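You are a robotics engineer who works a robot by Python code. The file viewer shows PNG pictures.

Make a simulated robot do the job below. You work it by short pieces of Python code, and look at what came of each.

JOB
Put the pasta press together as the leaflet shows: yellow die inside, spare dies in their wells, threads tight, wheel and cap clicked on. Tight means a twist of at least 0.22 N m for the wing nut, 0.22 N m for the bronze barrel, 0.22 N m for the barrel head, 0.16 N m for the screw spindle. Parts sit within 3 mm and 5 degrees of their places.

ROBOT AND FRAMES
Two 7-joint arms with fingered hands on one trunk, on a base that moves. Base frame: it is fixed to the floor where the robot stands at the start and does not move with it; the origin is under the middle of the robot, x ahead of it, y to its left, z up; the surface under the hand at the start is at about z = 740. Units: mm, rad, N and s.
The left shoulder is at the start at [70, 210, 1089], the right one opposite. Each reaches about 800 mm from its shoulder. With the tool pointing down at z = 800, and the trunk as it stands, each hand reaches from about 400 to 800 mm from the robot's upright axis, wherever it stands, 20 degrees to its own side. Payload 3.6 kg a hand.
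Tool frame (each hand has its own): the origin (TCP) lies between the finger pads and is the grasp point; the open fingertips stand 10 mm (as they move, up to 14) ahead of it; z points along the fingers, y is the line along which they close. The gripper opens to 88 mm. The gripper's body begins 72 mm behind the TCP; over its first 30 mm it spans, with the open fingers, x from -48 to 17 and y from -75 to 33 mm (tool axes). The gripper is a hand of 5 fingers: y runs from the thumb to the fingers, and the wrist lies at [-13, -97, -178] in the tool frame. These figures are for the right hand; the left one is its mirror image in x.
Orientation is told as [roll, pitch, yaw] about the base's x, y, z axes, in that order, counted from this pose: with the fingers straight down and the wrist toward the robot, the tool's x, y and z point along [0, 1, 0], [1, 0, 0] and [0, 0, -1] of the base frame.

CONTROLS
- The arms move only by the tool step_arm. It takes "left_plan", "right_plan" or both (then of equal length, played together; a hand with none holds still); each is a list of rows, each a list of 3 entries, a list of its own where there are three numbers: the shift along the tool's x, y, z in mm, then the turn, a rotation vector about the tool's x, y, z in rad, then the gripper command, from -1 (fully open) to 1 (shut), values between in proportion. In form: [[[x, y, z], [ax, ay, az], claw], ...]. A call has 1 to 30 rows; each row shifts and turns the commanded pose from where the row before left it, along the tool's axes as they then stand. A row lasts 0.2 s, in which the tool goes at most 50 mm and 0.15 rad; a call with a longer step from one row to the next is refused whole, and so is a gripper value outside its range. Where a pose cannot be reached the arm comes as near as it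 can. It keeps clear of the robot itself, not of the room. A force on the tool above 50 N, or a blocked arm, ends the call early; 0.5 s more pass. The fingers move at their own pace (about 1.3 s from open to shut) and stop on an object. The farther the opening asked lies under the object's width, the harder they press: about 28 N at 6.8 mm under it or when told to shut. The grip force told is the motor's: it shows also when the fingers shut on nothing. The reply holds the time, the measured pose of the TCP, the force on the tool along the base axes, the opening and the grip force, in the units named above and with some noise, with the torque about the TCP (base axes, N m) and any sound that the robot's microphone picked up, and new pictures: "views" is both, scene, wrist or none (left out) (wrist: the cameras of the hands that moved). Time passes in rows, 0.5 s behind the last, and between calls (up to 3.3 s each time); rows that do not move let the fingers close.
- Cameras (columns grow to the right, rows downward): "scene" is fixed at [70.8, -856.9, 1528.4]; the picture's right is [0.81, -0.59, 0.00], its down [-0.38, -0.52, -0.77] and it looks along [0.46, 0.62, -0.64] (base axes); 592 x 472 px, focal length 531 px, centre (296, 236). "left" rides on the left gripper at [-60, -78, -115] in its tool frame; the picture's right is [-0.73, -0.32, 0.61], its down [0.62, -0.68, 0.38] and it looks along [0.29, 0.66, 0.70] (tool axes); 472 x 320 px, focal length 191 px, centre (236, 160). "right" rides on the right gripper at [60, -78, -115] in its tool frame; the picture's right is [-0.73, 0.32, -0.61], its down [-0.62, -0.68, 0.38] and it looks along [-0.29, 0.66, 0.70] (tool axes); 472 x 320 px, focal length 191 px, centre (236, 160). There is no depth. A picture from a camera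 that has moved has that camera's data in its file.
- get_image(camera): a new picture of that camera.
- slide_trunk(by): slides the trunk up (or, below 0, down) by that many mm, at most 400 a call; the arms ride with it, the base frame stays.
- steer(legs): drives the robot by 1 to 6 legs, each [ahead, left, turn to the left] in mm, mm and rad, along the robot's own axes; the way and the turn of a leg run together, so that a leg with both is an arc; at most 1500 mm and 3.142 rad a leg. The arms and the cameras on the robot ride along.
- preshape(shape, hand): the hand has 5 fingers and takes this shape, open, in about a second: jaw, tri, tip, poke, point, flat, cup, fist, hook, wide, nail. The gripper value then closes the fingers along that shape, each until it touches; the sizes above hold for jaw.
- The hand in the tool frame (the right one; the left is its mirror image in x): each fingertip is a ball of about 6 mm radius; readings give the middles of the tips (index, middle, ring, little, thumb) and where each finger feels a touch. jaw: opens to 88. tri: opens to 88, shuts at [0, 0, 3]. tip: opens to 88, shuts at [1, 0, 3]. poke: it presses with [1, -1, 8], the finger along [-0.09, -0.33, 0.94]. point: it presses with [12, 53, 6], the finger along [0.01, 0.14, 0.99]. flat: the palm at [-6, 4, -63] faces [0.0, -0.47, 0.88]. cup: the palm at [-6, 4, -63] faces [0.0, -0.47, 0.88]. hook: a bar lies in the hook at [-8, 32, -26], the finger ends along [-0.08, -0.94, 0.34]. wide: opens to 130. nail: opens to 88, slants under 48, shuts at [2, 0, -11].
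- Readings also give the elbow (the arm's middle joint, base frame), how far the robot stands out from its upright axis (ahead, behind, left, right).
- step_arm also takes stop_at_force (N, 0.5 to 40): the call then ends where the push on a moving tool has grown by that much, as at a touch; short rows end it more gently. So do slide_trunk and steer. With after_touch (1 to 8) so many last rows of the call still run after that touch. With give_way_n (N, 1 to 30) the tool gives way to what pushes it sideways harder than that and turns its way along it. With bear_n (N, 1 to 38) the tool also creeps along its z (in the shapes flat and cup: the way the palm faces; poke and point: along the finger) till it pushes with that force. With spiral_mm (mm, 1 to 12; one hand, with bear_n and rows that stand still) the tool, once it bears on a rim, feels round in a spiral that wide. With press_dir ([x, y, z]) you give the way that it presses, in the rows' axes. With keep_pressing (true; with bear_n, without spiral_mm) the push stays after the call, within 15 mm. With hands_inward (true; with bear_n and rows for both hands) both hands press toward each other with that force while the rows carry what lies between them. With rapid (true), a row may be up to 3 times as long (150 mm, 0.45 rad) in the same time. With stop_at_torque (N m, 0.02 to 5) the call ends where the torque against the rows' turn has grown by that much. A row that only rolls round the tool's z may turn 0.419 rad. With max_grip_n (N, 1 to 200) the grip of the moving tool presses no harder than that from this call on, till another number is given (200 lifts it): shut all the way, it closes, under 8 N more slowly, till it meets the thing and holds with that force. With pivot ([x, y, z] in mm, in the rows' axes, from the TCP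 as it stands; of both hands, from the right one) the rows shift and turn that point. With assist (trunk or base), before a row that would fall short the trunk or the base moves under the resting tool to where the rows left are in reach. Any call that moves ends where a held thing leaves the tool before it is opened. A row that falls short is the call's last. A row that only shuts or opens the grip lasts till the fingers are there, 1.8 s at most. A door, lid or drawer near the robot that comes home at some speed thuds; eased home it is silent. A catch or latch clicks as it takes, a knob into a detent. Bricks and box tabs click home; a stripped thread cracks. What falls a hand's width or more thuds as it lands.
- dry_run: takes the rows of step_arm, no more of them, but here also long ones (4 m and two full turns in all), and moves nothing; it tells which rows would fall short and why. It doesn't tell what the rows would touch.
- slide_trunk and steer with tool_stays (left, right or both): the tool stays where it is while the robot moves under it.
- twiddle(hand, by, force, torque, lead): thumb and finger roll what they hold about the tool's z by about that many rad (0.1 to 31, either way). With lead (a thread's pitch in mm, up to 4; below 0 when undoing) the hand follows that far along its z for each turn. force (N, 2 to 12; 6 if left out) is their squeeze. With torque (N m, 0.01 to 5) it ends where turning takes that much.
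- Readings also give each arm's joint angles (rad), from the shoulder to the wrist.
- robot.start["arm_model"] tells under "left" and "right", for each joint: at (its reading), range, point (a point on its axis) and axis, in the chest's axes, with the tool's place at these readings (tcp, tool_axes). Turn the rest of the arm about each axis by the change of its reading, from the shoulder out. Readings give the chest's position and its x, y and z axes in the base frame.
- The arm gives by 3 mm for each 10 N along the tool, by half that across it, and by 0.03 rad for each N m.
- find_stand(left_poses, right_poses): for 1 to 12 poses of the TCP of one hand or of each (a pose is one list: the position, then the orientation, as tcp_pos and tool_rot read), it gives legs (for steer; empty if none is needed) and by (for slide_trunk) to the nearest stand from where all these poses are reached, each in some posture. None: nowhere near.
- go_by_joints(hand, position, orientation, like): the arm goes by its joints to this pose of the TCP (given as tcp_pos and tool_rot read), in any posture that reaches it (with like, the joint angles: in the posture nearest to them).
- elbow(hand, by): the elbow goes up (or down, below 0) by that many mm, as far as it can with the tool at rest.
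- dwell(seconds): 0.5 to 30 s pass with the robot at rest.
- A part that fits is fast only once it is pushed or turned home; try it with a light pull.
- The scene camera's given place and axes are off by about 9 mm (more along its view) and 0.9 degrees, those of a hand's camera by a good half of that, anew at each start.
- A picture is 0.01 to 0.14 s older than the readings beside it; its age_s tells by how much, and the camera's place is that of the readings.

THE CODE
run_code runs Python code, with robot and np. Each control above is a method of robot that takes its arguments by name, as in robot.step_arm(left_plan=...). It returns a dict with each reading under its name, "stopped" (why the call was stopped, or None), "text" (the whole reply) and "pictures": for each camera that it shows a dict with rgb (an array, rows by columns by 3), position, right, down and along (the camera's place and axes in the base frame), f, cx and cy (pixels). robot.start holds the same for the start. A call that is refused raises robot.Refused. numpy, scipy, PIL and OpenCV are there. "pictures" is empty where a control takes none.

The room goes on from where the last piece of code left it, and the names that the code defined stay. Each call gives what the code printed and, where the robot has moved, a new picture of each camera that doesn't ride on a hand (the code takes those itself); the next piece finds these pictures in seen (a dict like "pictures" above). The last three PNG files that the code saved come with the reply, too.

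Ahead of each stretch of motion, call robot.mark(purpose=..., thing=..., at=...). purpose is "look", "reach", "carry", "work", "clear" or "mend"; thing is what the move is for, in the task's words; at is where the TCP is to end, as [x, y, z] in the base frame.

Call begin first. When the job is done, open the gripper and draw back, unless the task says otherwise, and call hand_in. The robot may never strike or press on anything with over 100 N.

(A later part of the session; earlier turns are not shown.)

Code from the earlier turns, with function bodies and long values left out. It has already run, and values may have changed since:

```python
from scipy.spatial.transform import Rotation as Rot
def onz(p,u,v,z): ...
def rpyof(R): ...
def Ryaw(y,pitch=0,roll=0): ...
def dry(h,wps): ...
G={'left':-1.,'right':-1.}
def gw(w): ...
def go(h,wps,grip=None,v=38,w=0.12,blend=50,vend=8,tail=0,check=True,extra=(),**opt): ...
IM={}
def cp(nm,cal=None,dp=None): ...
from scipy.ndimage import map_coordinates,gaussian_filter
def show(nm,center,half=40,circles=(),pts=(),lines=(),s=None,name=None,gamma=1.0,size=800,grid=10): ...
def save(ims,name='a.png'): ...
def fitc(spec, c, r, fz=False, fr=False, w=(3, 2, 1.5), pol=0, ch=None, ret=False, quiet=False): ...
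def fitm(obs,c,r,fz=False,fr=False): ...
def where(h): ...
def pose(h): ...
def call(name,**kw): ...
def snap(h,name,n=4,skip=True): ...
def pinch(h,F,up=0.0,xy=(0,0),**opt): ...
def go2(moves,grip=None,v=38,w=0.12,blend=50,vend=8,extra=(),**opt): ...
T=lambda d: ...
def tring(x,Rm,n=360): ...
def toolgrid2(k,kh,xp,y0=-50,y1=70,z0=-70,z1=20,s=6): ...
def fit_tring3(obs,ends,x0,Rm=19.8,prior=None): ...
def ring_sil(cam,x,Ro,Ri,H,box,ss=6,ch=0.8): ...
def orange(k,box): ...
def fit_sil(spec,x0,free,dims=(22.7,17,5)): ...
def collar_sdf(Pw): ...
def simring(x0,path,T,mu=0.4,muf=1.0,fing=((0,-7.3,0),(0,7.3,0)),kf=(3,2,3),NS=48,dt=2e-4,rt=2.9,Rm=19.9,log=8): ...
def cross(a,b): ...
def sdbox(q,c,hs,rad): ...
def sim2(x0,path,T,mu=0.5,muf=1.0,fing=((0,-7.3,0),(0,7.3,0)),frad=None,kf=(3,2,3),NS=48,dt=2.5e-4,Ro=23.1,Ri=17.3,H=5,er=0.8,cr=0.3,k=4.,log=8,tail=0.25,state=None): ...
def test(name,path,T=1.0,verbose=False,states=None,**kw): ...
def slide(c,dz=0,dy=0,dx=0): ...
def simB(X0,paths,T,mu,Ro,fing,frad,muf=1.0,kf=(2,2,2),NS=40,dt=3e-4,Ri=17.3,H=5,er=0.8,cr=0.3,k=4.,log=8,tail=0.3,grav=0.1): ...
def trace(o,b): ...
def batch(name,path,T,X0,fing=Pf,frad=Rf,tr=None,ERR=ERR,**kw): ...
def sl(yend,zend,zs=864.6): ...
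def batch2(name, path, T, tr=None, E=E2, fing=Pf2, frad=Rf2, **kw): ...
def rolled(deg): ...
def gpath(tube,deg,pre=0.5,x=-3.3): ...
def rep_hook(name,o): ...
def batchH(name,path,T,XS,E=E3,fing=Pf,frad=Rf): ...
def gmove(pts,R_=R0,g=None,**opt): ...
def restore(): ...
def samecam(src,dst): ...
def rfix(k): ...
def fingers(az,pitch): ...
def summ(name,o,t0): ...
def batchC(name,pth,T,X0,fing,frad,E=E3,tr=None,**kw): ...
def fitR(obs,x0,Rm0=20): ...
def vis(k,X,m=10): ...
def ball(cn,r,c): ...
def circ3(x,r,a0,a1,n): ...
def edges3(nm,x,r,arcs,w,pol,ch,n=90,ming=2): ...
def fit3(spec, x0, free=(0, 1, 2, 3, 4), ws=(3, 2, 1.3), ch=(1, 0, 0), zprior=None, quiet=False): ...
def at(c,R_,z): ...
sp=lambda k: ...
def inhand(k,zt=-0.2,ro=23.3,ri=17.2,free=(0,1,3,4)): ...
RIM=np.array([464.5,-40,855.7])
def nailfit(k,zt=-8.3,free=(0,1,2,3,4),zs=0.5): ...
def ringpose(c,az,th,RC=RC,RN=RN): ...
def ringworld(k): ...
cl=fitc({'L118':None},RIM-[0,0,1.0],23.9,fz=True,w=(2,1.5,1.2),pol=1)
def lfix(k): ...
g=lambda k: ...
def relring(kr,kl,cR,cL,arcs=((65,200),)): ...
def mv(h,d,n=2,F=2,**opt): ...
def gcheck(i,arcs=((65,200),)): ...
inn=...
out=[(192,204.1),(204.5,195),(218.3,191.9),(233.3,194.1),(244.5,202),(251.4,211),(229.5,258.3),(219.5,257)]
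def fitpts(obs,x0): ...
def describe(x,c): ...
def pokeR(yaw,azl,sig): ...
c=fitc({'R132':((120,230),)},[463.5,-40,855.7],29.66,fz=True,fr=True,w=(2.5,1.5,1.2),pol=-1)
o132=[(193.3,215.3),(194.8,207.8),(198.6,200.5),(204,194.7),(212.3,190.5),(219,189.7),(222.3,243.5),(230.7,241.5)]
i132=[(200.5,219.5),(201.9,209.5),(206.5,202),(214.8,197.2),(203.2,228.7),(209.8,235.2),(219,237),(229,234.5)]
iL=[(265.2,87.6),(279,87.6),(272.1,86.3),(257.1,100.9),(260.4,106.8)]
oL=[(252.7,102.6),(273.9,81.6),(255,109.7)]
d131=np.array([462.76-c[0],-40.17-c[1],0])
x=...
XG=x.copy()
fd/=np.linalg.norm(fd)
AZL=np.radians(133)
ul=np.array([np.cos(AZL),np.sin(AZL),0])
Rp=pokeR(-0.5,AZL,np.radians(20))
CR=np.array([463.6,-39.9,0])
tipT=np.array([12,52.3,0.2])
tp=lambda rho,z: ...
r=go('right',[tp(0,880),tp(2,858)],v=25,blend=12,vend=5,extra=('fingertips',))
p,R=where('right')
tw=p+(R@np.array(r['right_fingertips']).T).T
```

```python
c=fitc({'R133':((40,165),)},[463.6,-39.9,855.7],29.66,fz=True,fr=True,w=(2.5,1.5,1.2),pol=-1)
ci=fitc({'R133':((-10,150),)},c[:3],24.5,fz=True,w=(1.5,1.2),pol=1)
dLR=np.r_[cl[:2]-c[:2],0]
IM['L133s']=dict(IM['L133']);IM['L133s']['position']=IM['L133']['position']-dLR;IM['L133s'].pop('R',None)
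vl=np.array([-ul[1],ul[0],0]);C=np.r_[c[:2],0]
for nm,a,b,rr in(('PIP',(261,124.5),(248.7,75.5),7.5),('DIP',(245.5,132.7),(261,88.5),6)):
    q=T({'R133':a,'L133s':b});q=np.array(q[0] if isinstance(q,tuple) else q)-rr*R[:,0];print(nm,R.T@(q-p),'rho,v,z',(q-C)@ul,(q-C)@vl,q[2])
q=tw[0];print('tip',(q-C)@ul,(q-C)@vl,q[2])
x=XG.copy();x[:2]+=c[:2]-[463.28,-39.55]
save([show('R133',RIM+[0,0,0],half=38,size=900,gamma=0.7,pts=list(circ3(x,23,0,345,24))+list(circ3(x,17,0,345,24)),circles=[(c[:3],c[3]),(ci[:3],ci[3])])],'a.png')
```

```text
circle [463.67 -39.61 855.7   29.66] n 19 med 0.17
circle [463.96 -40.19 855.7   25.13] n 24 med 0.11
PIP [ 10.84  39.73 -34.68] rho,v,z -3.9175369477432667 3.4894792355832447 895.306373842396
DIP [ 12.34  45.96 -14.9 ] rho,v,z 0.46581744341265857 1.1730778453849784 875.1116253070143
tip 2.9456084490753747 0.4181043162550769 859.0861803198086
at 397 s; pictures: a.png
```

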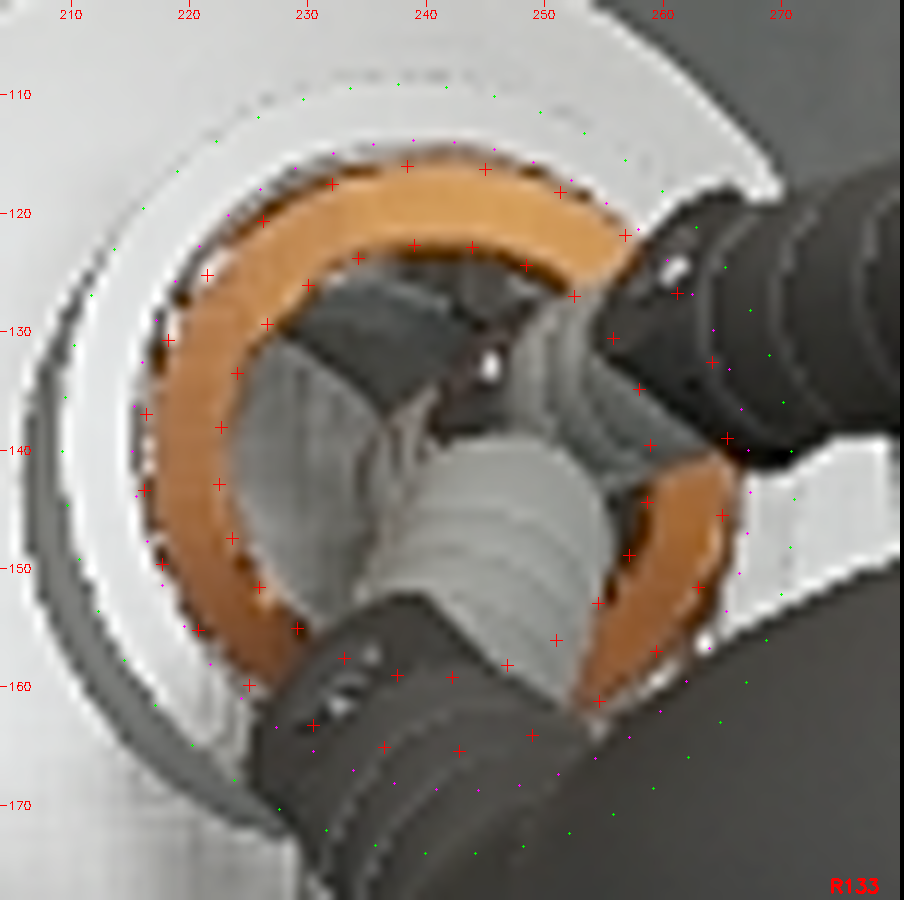

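```python
p,R=pose('right');tipT=np.array([12.1,51.8,0.3]);t0=p+R@tipT;print('tip now',(t0-C)@ul,(t0-C)@vl,t0[2])
ax=np.cross([0,0,-1],ul);Rq=Rot.from_rotvec(ax*0.2).as_matrix()@R
tq=lambda rho,z:(C+rho*ul+[0,0,z]-Rq@tipT,Rq)
print(dry('right',[tq(3,848),tq(3,834),tq(13,843)])['text'])
r=go('right',[tq(2.8,849)],v=12,w=0.08,vend=5)
r=mv('right',[0,0,-15],n=5,F=1.5,extra=('fingertips',))
snap('right','R134',4);snap('left','L134',4);lfix('L134');p,R=where('right')
tw=p+(R@np.array(r['right_fingertips']).T).T;print('tip',(tw[0]-C)@ul,(tw[0]-C)@vl,tw[0][2],'thumb',tw[4]-C)
save([show('R134',RIM+[0,0,-5],half=45,size=780,gamma=0.7,pts=[tw[0]],circles=[(c[:3],29.66)]),show('L134',RIM+[0,0,10],half=40,size=780,gamma=0.8,pts=[tw[0]])],'a.png')
```

```text
tip now 2.5357279515690108 0.38016374233938516 858.9834258035337
every row is in reach
right fingertips at the last pose, as now bent (base frame): [[454.0, -31.0, 842.0], [425.0, -50.0, 912.0], [419.0, -62.0, 914.0], [415.0, -72.0, 915.0], [448.0, -30.0, 877.0]]
rows 3 t 398.5 stopped: None
  right [418.0, -31.9, 878.6] [0.206, 0.655, -0.406] F [-0.1, 0.4, -0.5] T [-0.02, 0.0, 0.01] w 0.0 gf 0.1
   right joints allow a turn about the tool's z of : [1.396, -2.967]
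rows 5 t 400.2 stopped: None
  right [416.7, -31.6, 864.0] [0.207, 0.654, -0.405] F [-0.8, -0.7, 0.5] T [-0.02, -0.05, 0.03] w 80.6 gf 0.0
   right_fingertips : [[12.2, 51.4, 0.4], [-8.3, -6.7, -48.4], [-20.8, -8.5, -51.6], [-31.5, -8.3, -56.1], [14.8, 25.6, -23.4]]
   right_touch : [[9.4, 51.5, -31.9], None, None, None, None]
   right joints allow a turn about the tool's z of : [1.396, -1.222]
  > right [417.3  -32.   863.84] [ 205.29  654.67 -405.62]
tip 3.546494071995581 0.7771435912665051 834.2004352755849 thumb [ -9.37   2.29 868.81]
at 400 s; pictures: scene, a.png
```

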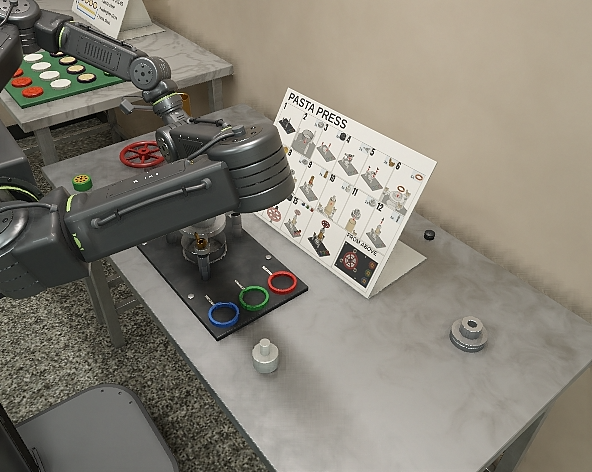

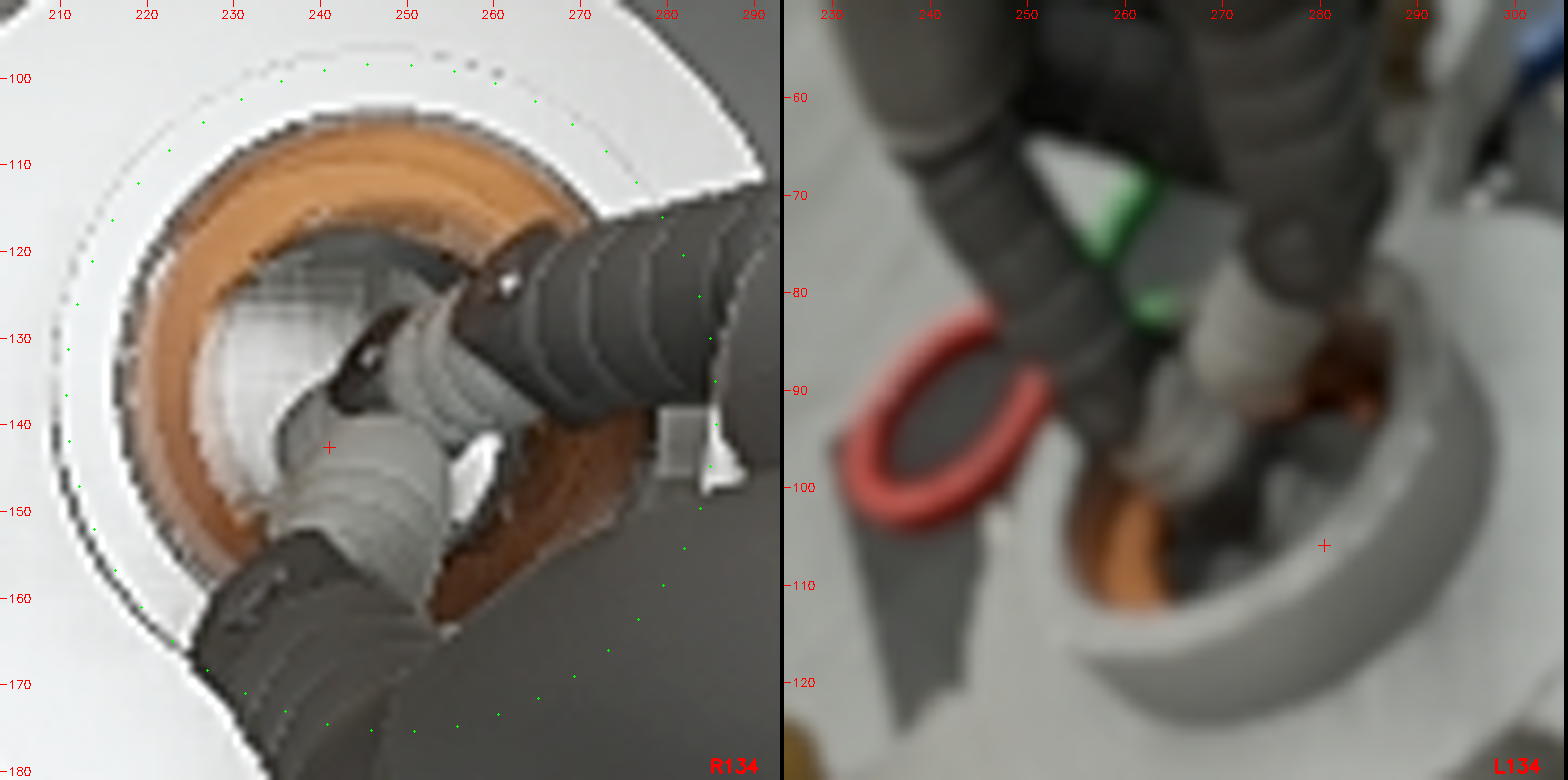

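```python
tt=p+R@np.array([9.4,51.5,-31.9]);print('touch',(tt-C)@ul,(tt-C)@vl,tt[2])
c4=fitc({'R134':((20,170),)},[463.6,-39.9,855.7],29.66,fz=True,w=(3,1.5,1.2),pol=-1)
snap('right','R135',5);snap('left','L135',5);lfix('L135')
save([show('R135',RIM+[0,0,-5],half=42,size=840,gamma=0.7,circles=[([*c4[:2],843.5],23),([*c4[:2],843.5],17),(c4[:3],c4[3])]),show('L135',RIM+[0,0,0],half=25,size=720,gamma=0.7,circles=[([*cl[:2],843.5],23),([*cl[:2],843.5],17)])],'a.png')
```

```text
touch -17.58789717051884 1.6628962383591022 858.7705990735025
circle [464.2  -38.68 855.7   29.41] n 22 med 0.13
at 400 s; pictures: a.png
```

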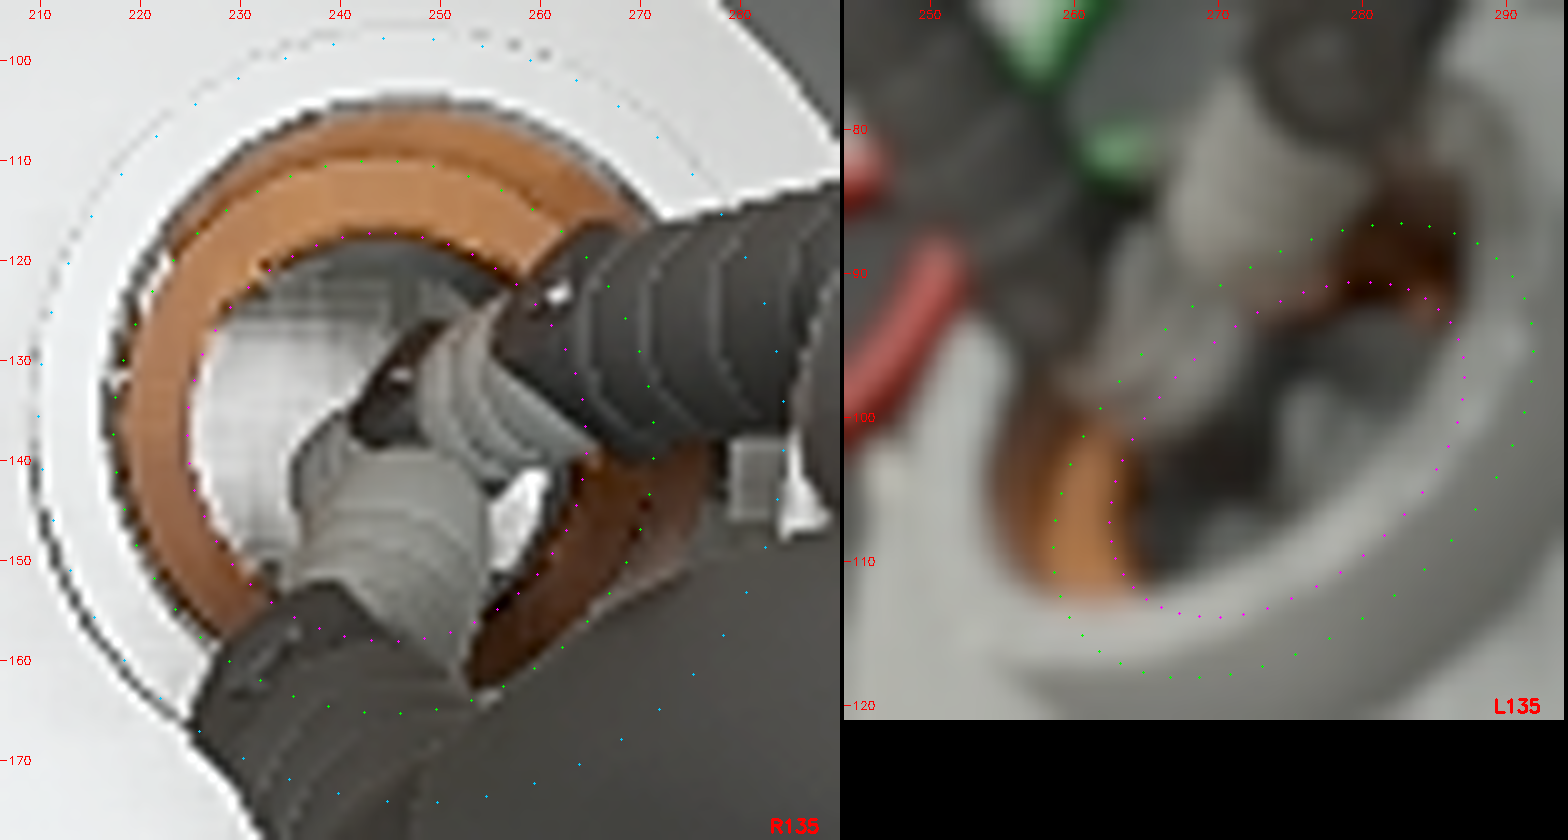

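```python
p,R=pose('right')
robot.mark(purpose='clear',thing='gasket',at=[490,-200,890])
r=go('right',[(p+[0,0,42],R)],v=18,vend=14,check=False)
robot.mark(purpose='reach',thing='yellow die',at=[351.8,242.8,760])
Ry=Ryaw(-1.35);p,R=pose('right')
r=go2({'right':[(np.array([450,-95,918]),Ryaw(0.15,0.25)),((490,-200,890),Ryaw(0.9))],'left':[((420,170,890),Ry),((352,243,800),Ry),((352,243,784),Ry)]},grip={'left':gw(62)},blend=40,extra=('fingertips',))
snap('right','R136',6);snap('left','L136',6);where('left');where('right')
YD=np.array([351.8,242.8,761])
save([show('R136',RIM+[0,0,-5],half=35,size=780,gamma=0.8,circles=[([464,-39.7,843.5],23),([464,-39.7,843.5],17),([464,-39.7,855.7],29.6)]),show('L136',YD,half=50,size=780,gamma=0.8,circles=[(YD,23),([*YD[:2],739.8],23)])],'a.png')
```

```text
rows 3 t 401.4 stopped: None
  right [417.6, -32.1, 904.0] [0.207, 0.654, -0.405] F [-0.6, -0.6, -0.7] T [-0.01, 0.03, 0.02] w 80.6 gf 0.1
   right joints allow a turn about the tool's z of : [1.222, -2.967]
rows 17 t 406.0 stopped: None
  right [490.7, -199.2, 889.9] [0.002, 0.003, 0.895] F [0.6, 0.2, 0.4] T [-0.02, 0.03, -0.01] w 80.6 gf 0.0
  left [351.6, 241.4, 784.2] [0.003, 0.001, -1.352] F [0.6, 0.4, 0.3] T [0.02, 0.0, 0.01] w 63.6 gf 0.1
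   left_fingertips : [[-7.1, 36.9, 3.3], [6.8, 37.0, 4.1], [20.7, -6.2, -46.7], [30.4, -7.0, -52.1], [0.3, -38.2, 3.2]]
   right_fingertips : [[11.9, 52.4, -0.8], [-8.3, -6.7, -48.4], [-20.8, -8.5, -51.6], [-31.5, -8.3, -56.1], [14.8, 25.6, -23.4]]
   left joints allow a turn about the tool's z of : [2.618, -0.698]
   right joints allow a turn about the tool's z of : [2.793, -1.92]
  > left [351.74 241.81 784.6 ] [    2.07     0.19 -1350.7 ]
  > right [ 490.59 -199.41  890.05] [  1.89   2.17 896.63]
at 406 s; pictures: scene, a.png
```

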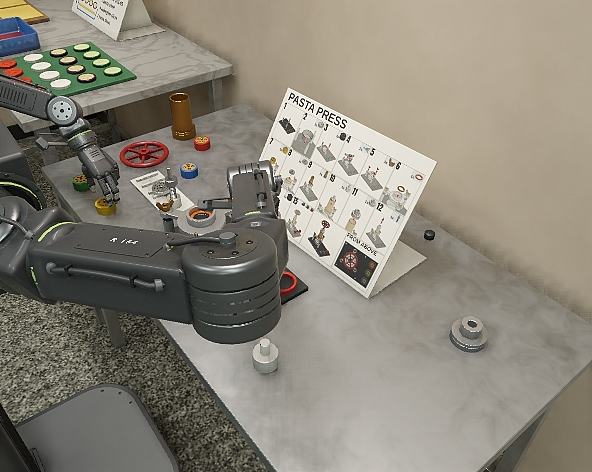

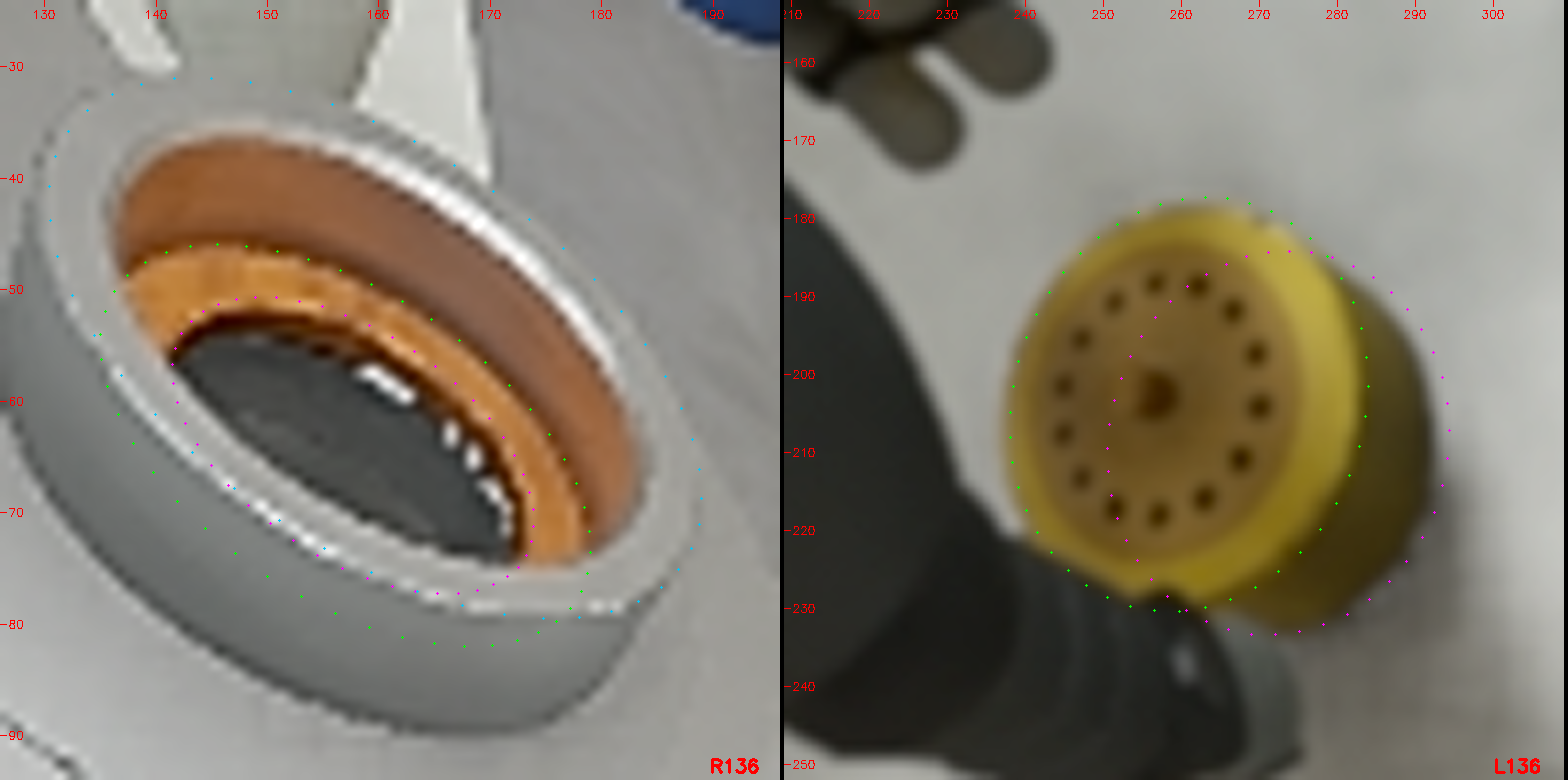

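```python
RPOSE=(IM['R136']['position'].copy(),np.c_[IM['R136']['right'],IM['R136']['down'],IM['R136']['along']])
cR=fitc({'R136':((170,330),)},[464,-39.7,855.7],29.66,fz=True,fr=True,w=(2,1.5,1.2),pol=-1)
cg=fitc({'R136':((10,140),)},[464,-39.7,843.5],23,w=(2,1.5,1.2),fr=True,pol=-1)
p,R=pose('left');print(np.degrees(np.arctan2(*(cp('L136')['position']-YD)[1::-1])))
yb=fitc({'L136':((60,215),)},[352,242,739.8],23,fz=True,w=(3,2,1.5),pol=1)
yt=fitc({'L136':((60,330),)},[352,242,761],23,fz=True,w=(3,2,1.5),pol=0)
for z in(758,760,762):print(z,onz(cp('L136'),256.7,202.7,z+3))
H=[(256.9,188.3),(262.2,188.7),(266.9,191.8),(269.7,197.3),(270,204),(267.7,210.8),(263,215.8),(257.2,218),(251.7,217.2),(247.3,213.2),(245,207.4),(245.1,201.3),(247.3,195.5),(251.7,190.7)]
for z in(758,760,762):fitm({'L136':H},[352,242,z],14,fz=True)
print([ (k,round(vis(k,YD)[1])) for k in IM if vis(k,YD)[0] and vis(k,YD)[1]<330])
save([show('L136',YD,half=40,size=780,gamma=0.7,circles=[(yt[:3],yt[3]),(yb[:3],yb[3])]),show('R136',YD,half=16,size=780,gamma=0.8,circles=[(yt[:3],yt[3]),(yb[:3],yb[3])])],'a.png')
```

```text
circle [463.2  -40.14 855.7   29.66] n 26 med 0.25
circle [465.2  -35.31 839.75  23.  ] n 21 med 0.08
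139.11342965512168
circle [353.28 243.3  739.8   22.82] n 22 med 0.1
circle [352.65 242.44 761.    22.4 ] n 42 med 0.29
758 [354.15 242.2  761.  ]
760 [353.1  243.09 763.  ]
762 [352.05 243.98 765.  ]
circle [355.47 240.93 758.    13.34] [-0.1 -0.  -0.   0.1  0.1 -0.  -0.  -0.  -0.1  0.1  0.1  0.  -0.   0. ]
circle [354.42 241.82 760.    13.16] [-0.1 -0.  -0.   0.1  0.1 -0.  -0.  -0.  -0.1  0.1  0.1  0.  -0.   0. ]
circle [353.38 242.71 762.    12.97] [-0.1 -0.  -0.   0.1  0.1 -0.  -0.  -0.  -0.1  0.1  0.1  0.  -0.   0. ]
[('L16', 270), ('R29', 261), ('L36', 261), ('L37', 262), ('L38', 262), ('L40', 262), ('L64', 115), ('L65', 81), ('L77', 199), ('L78', 203), ('L79', 158), ('L80', 141), ('L81', 157), ('L136', 166)]
at 406 s; pictures: a.png
```

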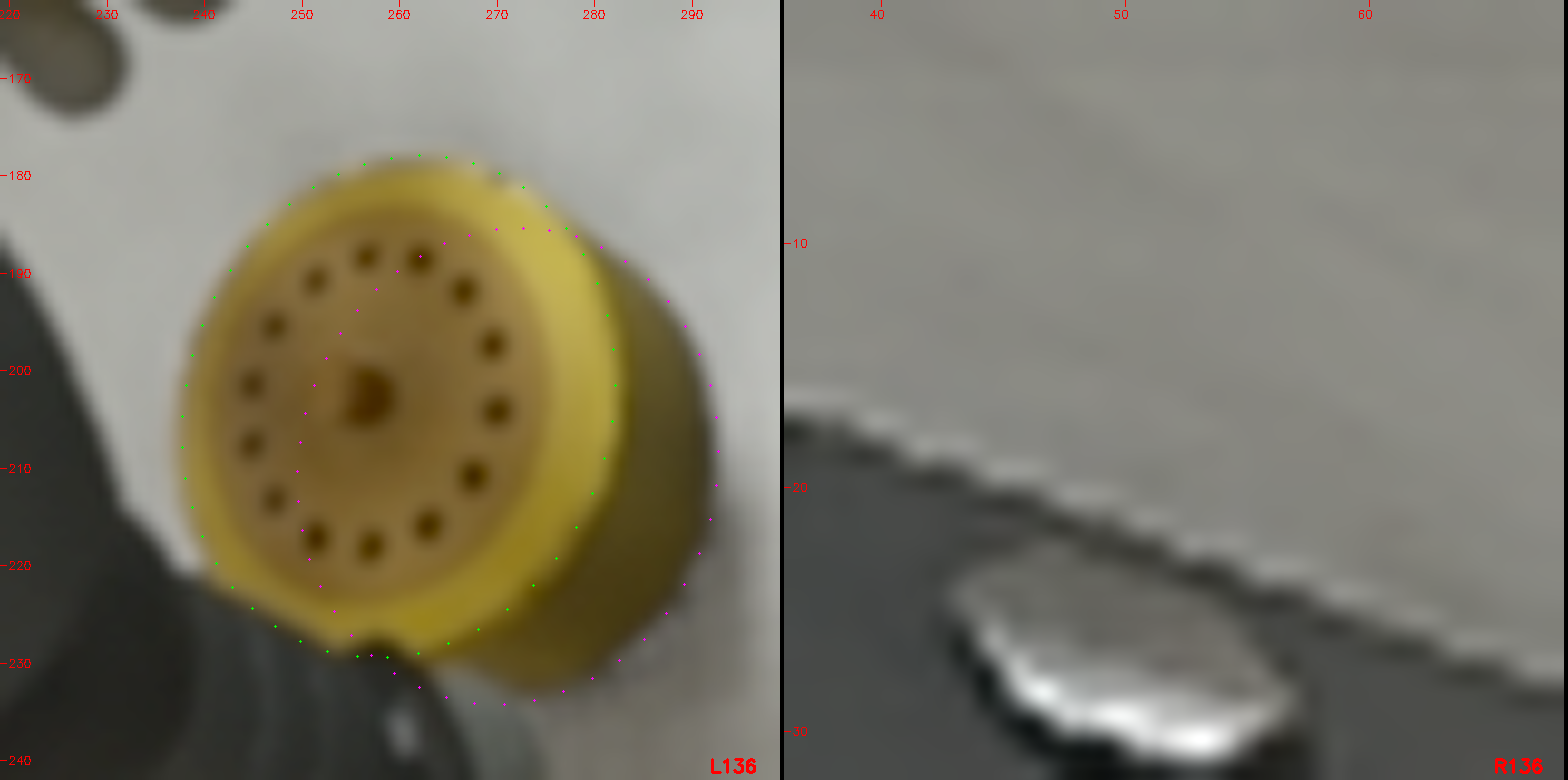

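```python
YD=np.array([353.2,243,762.3])
ims=[show(k,YD-[0,0,10],half=h,size=520,gamma=0.7,circles=[([*YD[:2],739.8],23),([*YD[:2],759],23),(YD,18)]) for k,h in(('L64',60),('L79',45),('L80',50))]
save(ims,'a.png')
save([show('S104',YD-[0,0,10],half=20,size=520,gamma=0.8),show('S104',[335,380,750],half=20,size=520,gamma=0.8),show('R29',YD-[0,0,10],half=25,size=520,gamma=0.8)],'b.png')
```

```text
at 406 s; pictures: a.png, b.png
```

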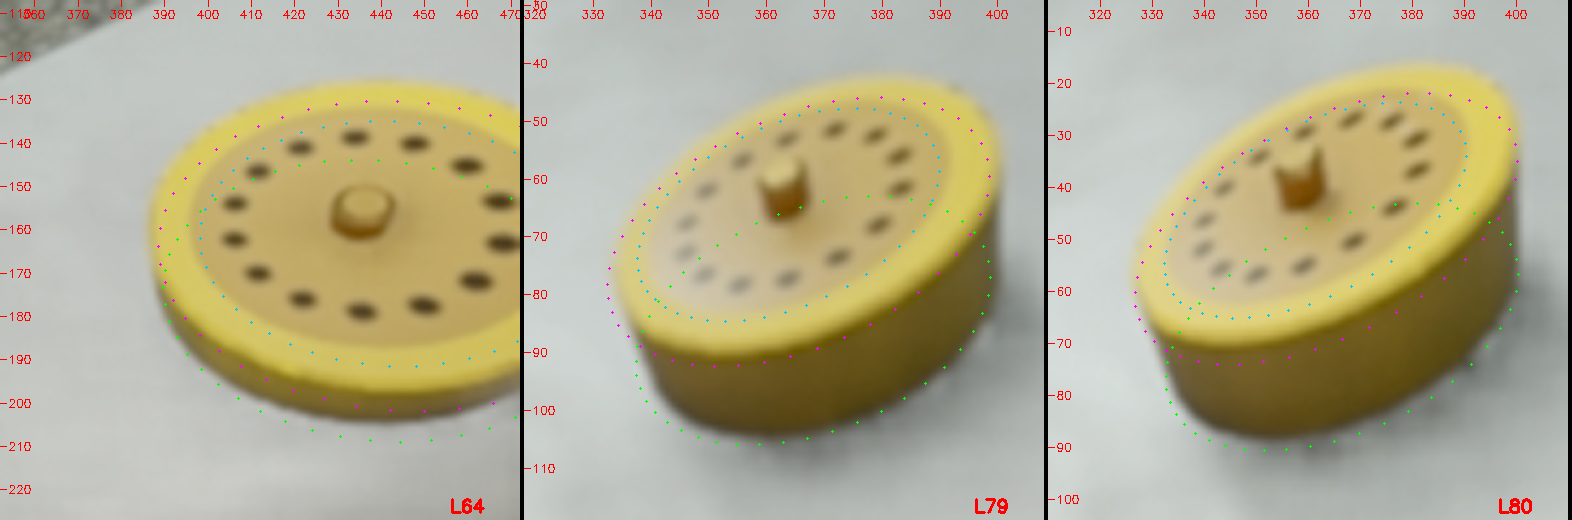

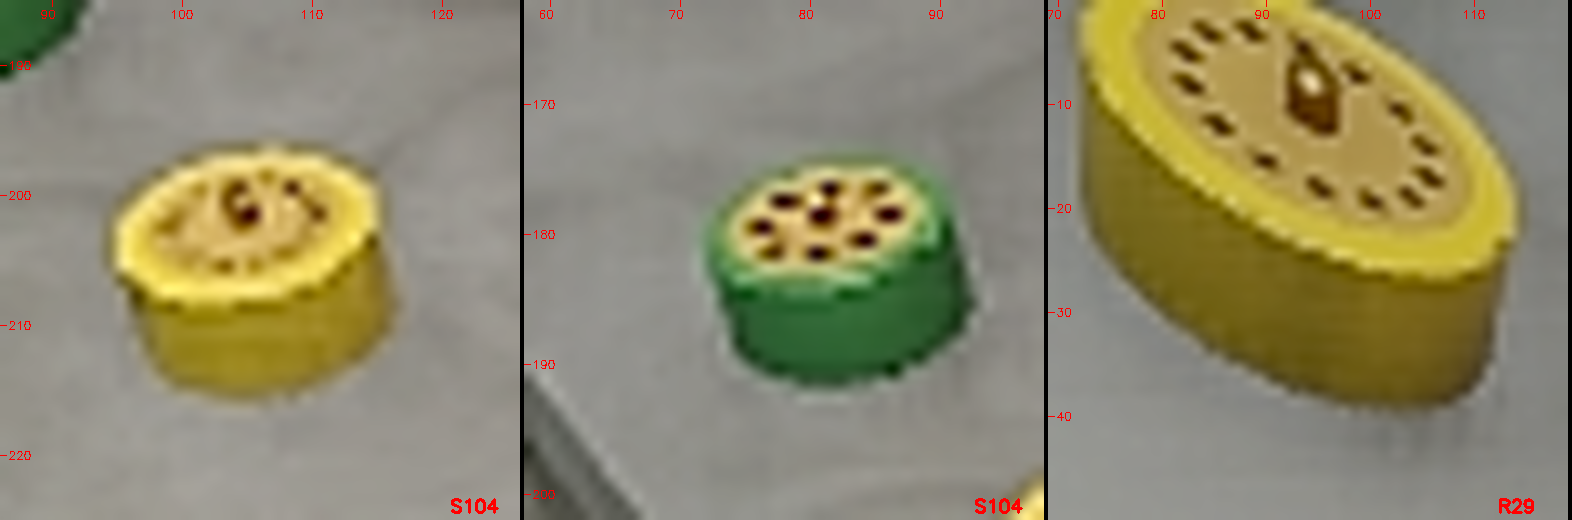

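```python
YD=np.array([353.1,242.8,761.8]);p,R=pose('left')
r=go('left',[(np.r_[YD[:2],761],Ry)],v=15,vend=5,check=False)
r=pinch('left',8)
snap('left','L137',3)
robot.mark(purpose='carry',thing='yellow die',at=[464.2,-39.8,868])
p,R=pose('left');r=go('left',[(p+[0,0,18],R)],v=14,vend=12,check=False,extra=('fingertips',))
snap('left','L138',4);p,R=where('left')
def diefit(k,zt=-0.8):
    p,R=IM[k]['tcp'];a=np.degrees(np.arctan2(R[1,1],R[0,1]));c0=p+R@np.array([0,0,zt])
    x=fitc({k:((a-150,a-25),(a+35,a+80))},c0,23,fz=True,w=(2.5,1.5,1.2),pol=0,quiet=True);print(k,'top in tool',R.T@(x[:3]-p),'r',x[3].round(2));return x
x=diefit('L137',IM['L137']['tcp'][0][2]-761.8);x2=diefit('L138',IM['L137']['tcp'][0][2]-761.8)
save([show('L137',x[:3],half=45,size=700,gamma=0.7,circles=[(x[:3],x[3])]),show('L138',x2[:3],half=45,size=700,gamma=0.7,circles=[(x2[:3],x2[3]),(x2[:3]-[0,0,22],x2[3])])],'a.png')
```

```text
rows 3 t 407.0 stopped: None
  left [353.4, 242.5, 760.4] [0.001, -0.001, -1.352] F [0.3, 0.1, -0.3] T [0.04, 0.01, 0.0] w 63.6 gf 0.1
   left joints allow a turn about the tool's z of : [2.793, -0.524]
rows 1 t 408.6 stopped: None
  left [353.6, 242.8, 760.2] [0.001, 0.001, -1.352] F [-0.5, 0.8, 1.1] T [0.0, 0.0, 0.02] w 39.0 gf 8.0
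   left_mean force : [0.04, 0.04, -0.07]
   left_fingertips : [[-8.5, 25.3, 3.1], [7.0, 23.3, 3.2], [20.4, -6.0, -49.4], [30.3, -6.5, -54.0], [0.2, -27.4, 2.8]]
   left_touch : [[-7.3, 21.0, 2.6], [6.0, 20.5, 3.4], None, None, [-1.5, -23.9, 3.2]]
   left joints allow a turn about the tool's z of : [2.793, -0.524]
rows 2 t 409.6 stopped: None
  left [352.4, 241.8, 778.2] [0.003, 0.001, -1.352] F [0.3, 0.3, -0.9] T [-0.02, 0.0, -0.02] w 38.6 gf 7.6
   left_fingertips : [[-6.6, 24.6, 3.0], [7.5, 23.7, 2.7], [21.3, -5.5, -54.5], [30.0, -4.9, -58.5], [-0.1, -28.9, 3.3]]
   left_touch : [[-7.7, 20.6, 2.6], [6.4, 19.8, 2.9], None, None, [-1.5, -23.5, 3.4]]
   left joints allow a turn about the tool's z of : [2.618, -0.873]
  > left [353.14 242.66 778.61] [    1.      -0.13 -1351.45]
L137 top in tool [-1.21 -1.6  -1.27] r 22.78
L138 top in tool [-2.16 -2.15 -1.27] r 22.11
at 410 s; pictures: scene, a.png
```

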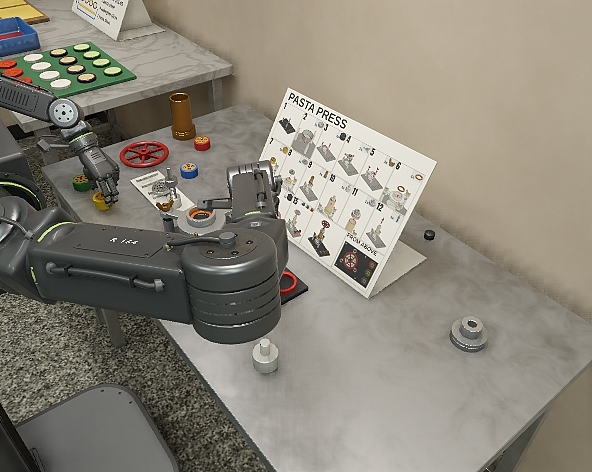

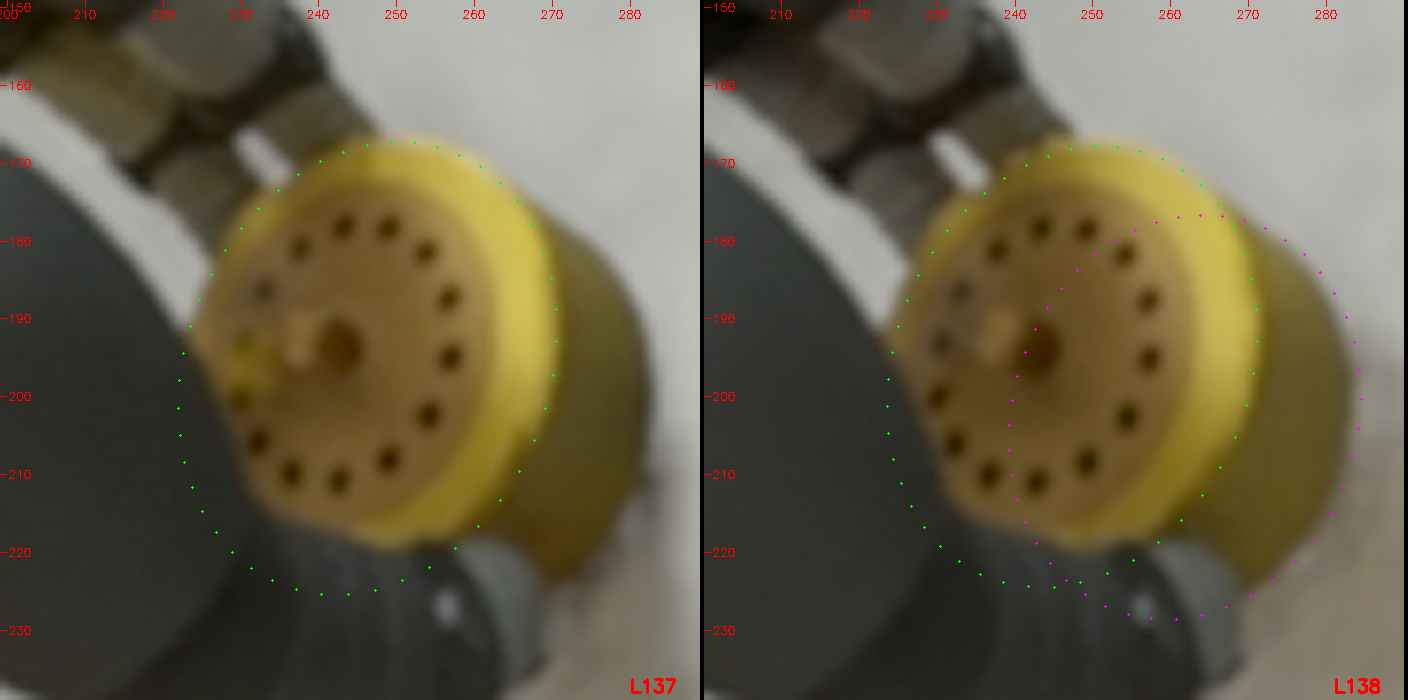

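```python
def holes(k,c0,r=13,n=14,quiet=False):
    # dark holes of the yellow die: centroids near a guessed circle
    p=cp(k);g=p['rgb'].astype(float).sum(2);d=gaussian_filter(g,3)-gaussian_filter(g,0.8)
    from scipy.ndimage import maximum_filter
    vs,us=np.nonzero((d==maximum_filter(d,5))&(d>14));out=[]
    for u_,v_ in zip(us,vs):
        X=onz(p,u_+.5,v_+.5,c0[2])
        if abs(np.linalg.norm(X[:2]-c0[:2])-r)<2.2 and 2<u_<g.shape[1]-3 and 2<v_<g.shape[0]-3:
            w=np.clip(d[v_-2:v_+3,u_-2:u_+3]-0.4*d[v_,u_],0,None);yy,xx=np.mgrid[-2:3,-2:3];out.append((u_+.5+(w*xx).sum()/w.sum(),v_+.5+(w*yy).sum()/w.sum()))
    return out
for k in('L137','L138'):
    p,R=IM[k]['tcp'];c0=p+R@np.array([-1.2,-1.7,-1.3]);Hh=holes(k,c0);x=fitm({k:Hh},c0,13,fz=True);print(len(Hh),R.T@(x[:3]-p))
DO=R.T@(x[:3]-p)
CL=np.array([464.2,-39.8]);ph=np.r_[CL-(Ry@DO)[:2],880.5]
r=go('left',[(np.array([365,215,897]),Ry),(ph+[-4,14,17],Ry),(ph,Ry)],blend=[60,14],vend=5,extra=('fingertips',))
snap('left','L139',5);snap('right','R139',5);rfix('R139');p,R=where('left')
c0=p+R@DO;x=fitm({'L139':holes('L139',c0)},c0,13,fz=True);print(R.T@(x[:3]-p))
save([show('L139',RIM+[0,0,10],half=50,size=780,gamma=0.8,circles=[(x[:3],23),(x[:3]-[0,0,22],23),([*CL,855.7],29.66)]),show('R139',RIM+[0,0,10],half=40,size=780,gamma=0.8,circles=[(x[:3],23),(x[:3]-[0,0,22],23),(cR[:3],29.66)])],'a.png')
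```

```text
circle [353.15 242.93 761.83  13.15] [-0.1 -0.  -0.1  0.2 -0.1  0.1  0.  -0.  -0.1 -3.9 -0.   0.2 -0.1  0.  -0. ]
15 [-0.55 -0.33 -1.3 ]
circle [352.32 243.12 779.91  13.15] [-0.1  0.1 -0.1  0.2 -0.4 -0.   0.2 -0.   0.2 -0.  -0.  -0.  -0.  -0. ]
14 [-0.7  -0.62 -1.3 ]
rows 14 t 413.6 stopped: None
  left [465.5, -40.0, 881.2] [0.001, 0.001, -1.352] F [0.1, 0.3, -0.5] T [0.02, 0.0, 0.02] w 38.0 gf 8.2
   left_fingertips : [[-6.6, 24.6, 3.0], [7.5, 23.7, 2.7], [21.0, -3.9, -54.5], [30.9, -5.0, -58.3], [-1.4, -28.2, 1.5]]
   left_touch : [[-5.8, 19.4, 3.3], [5.6, 19.0, 3.5], None, None, [-2.3, -23.7, 1.7]]
   left joints allow a turn about the tool's z of : [1.745, -2.967]
  > left [466.1  -40.01 880.62] [    0.34     0.27 -1351.03]
circle [464.73 -39.6  881.92  13.07] [-0.2  0.1  0.   0.1 -0.2  0.1  0.  -0.   0.1 -0.   0.2 -0.1 -0.1 -0. ]
[-1.25 -0.69 -1.3 ]
at 414 s; pictures: scene, a.png
```

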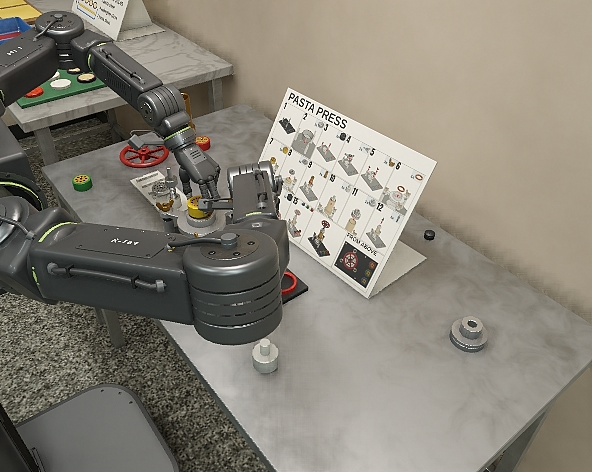

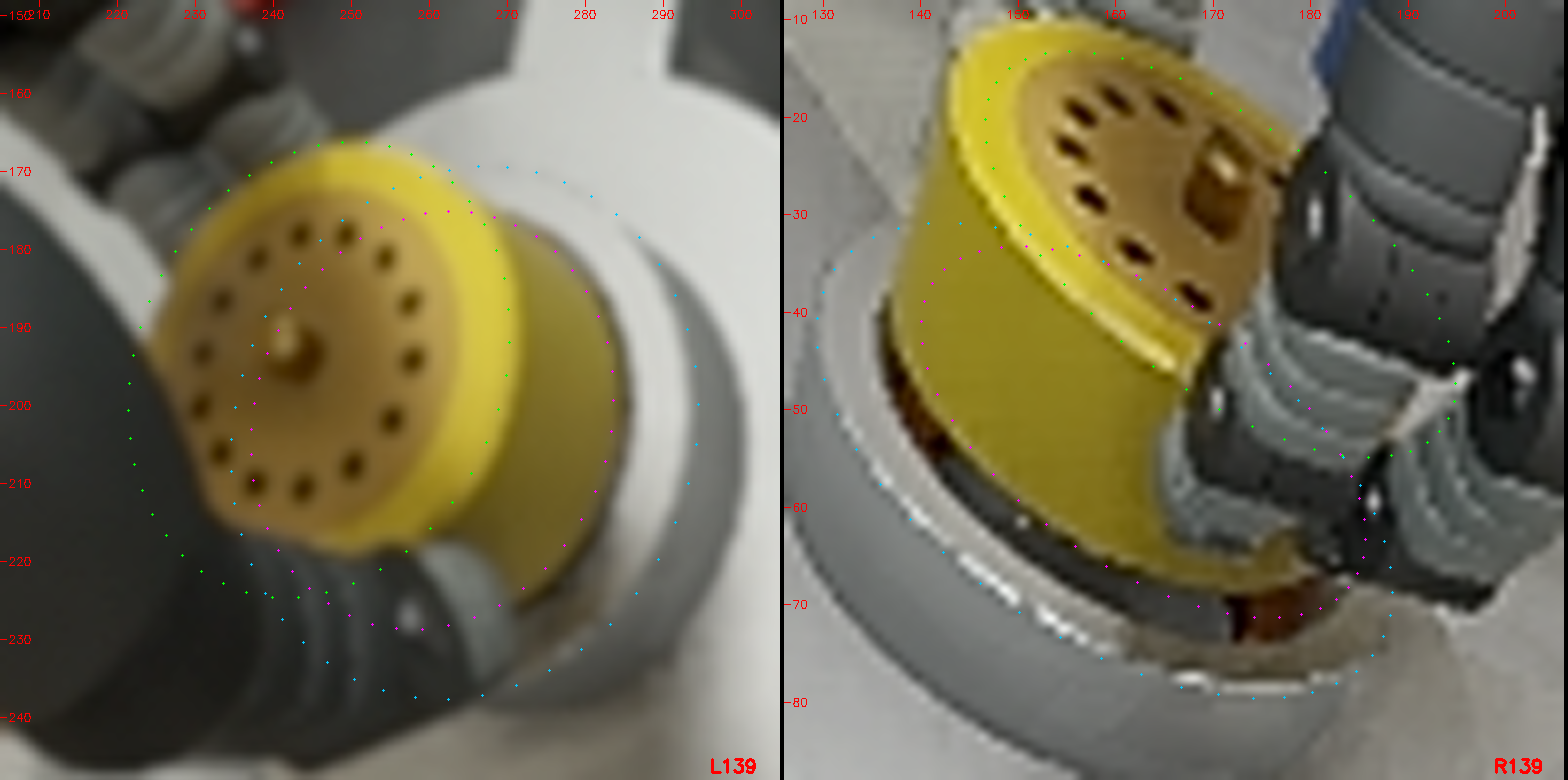

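```python
def cross(kL,XL,cL_,kR,XR_,cR_):
    oL=cp(kL)['position']-np.r_[cL_[:2],0];dL=XL[:3]-cp(kL)['position'];dL/=np.linalg.norm(dL)
    oR=cp(kR)['position']-np.r_[cR_[:2],0];dR=XR_[:3]-cp(kR)['position'];dR/=np.linalg.norm(dR)
    t=np.linalg.lstsq(np.c_[dR,-dL],oL-oR,rcond=None)[0];A=oR+t[0]*dR;B=oL+t[1]*dL
    print('left alone',XL[:3]-np.r_[cL_[:2],0],'right alone',XR_[:3]-np.r_[cR_[:2],0],'crossed',A,B);return (A+B)/2
cLo=fitc({'L139':((125,215),)},[464.7,-39.8,855.7],29.66,fz=True,fr=True,w=(2,1.5,1.2),pol=-1)
cLd=fitc({'L139':((150,290),)},[464.7,-39.8,838.8],50,fz=True,w=(3,1.5,1.2),pol=-1)
bL=fitc({'L139':((115,215),)},[464.5,-39.6,860],23,fz=True,fr=True,w=(2,1.5,1.2),pol=-1)
cRo=fitc({'R139':((170,290),)},cR[:3],29.66,fz=True,fr=True,w=(2,1.5,1.2),pol=-1)
bR=fitc({'R139':((165,300),)},[463,-38,860],23,fz=True,fr=True,w=(2,1.5,1.2),pol=-1)
tR=fitc({'R139':((100,245),)},[463,-37,882],23,fz=True,fr=True,w=(3,1.5,1.2),pol=-1,ch=(1,1,-1))
cross('L139',bL,cLo,'R139',bR,cRo);cross('L139',x,cLo,'R139',tR,cRo)
save([show('L139',RIM+[0,0,10],half=50,size=780,gamma=0.8,circles=[(bL[:3],23),(cLo[:3],29.66),(cLd[:3],cLd[3])]),show('R139',RIM+[0,0,10],half=40,size=780,gamma=0.8,circles=[(tR[:3],23),(bR[:3],23),(cRo[:3],29.66)])],'a.png')
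```

```text
circle [465.3  -39.8  855.7   29.66] n 15 med 0.17
circle [464.94 -40.26 838.8   49.86] n 19 med 0.1
circle [464.7  -38.65 860.    23.  ] n 15 med 0.18
circle [463.43 -39.85 855.7   29.66] n 19 med 0.12
circle [461.9  -37.69 860.    23.  ] n 20 med 0.18
circle [461.78 -37.79 882.    23.  ] n 24 med 0.2
left alone [ -0.61   1.14 860.  ] right alone [ -1.54   2.16 860.  ] crossed [ -1.75   1.49 860.5 ] [ -1.04   1.52 860.85]
left alone [ -0.58   0.2  881.92] right alone [ -1.66   2.05 882.  ] crossed [ -2.04   0.84 882.76] [ -1.33   0.87 883.17]
at 414 s; pictures: a.png
```

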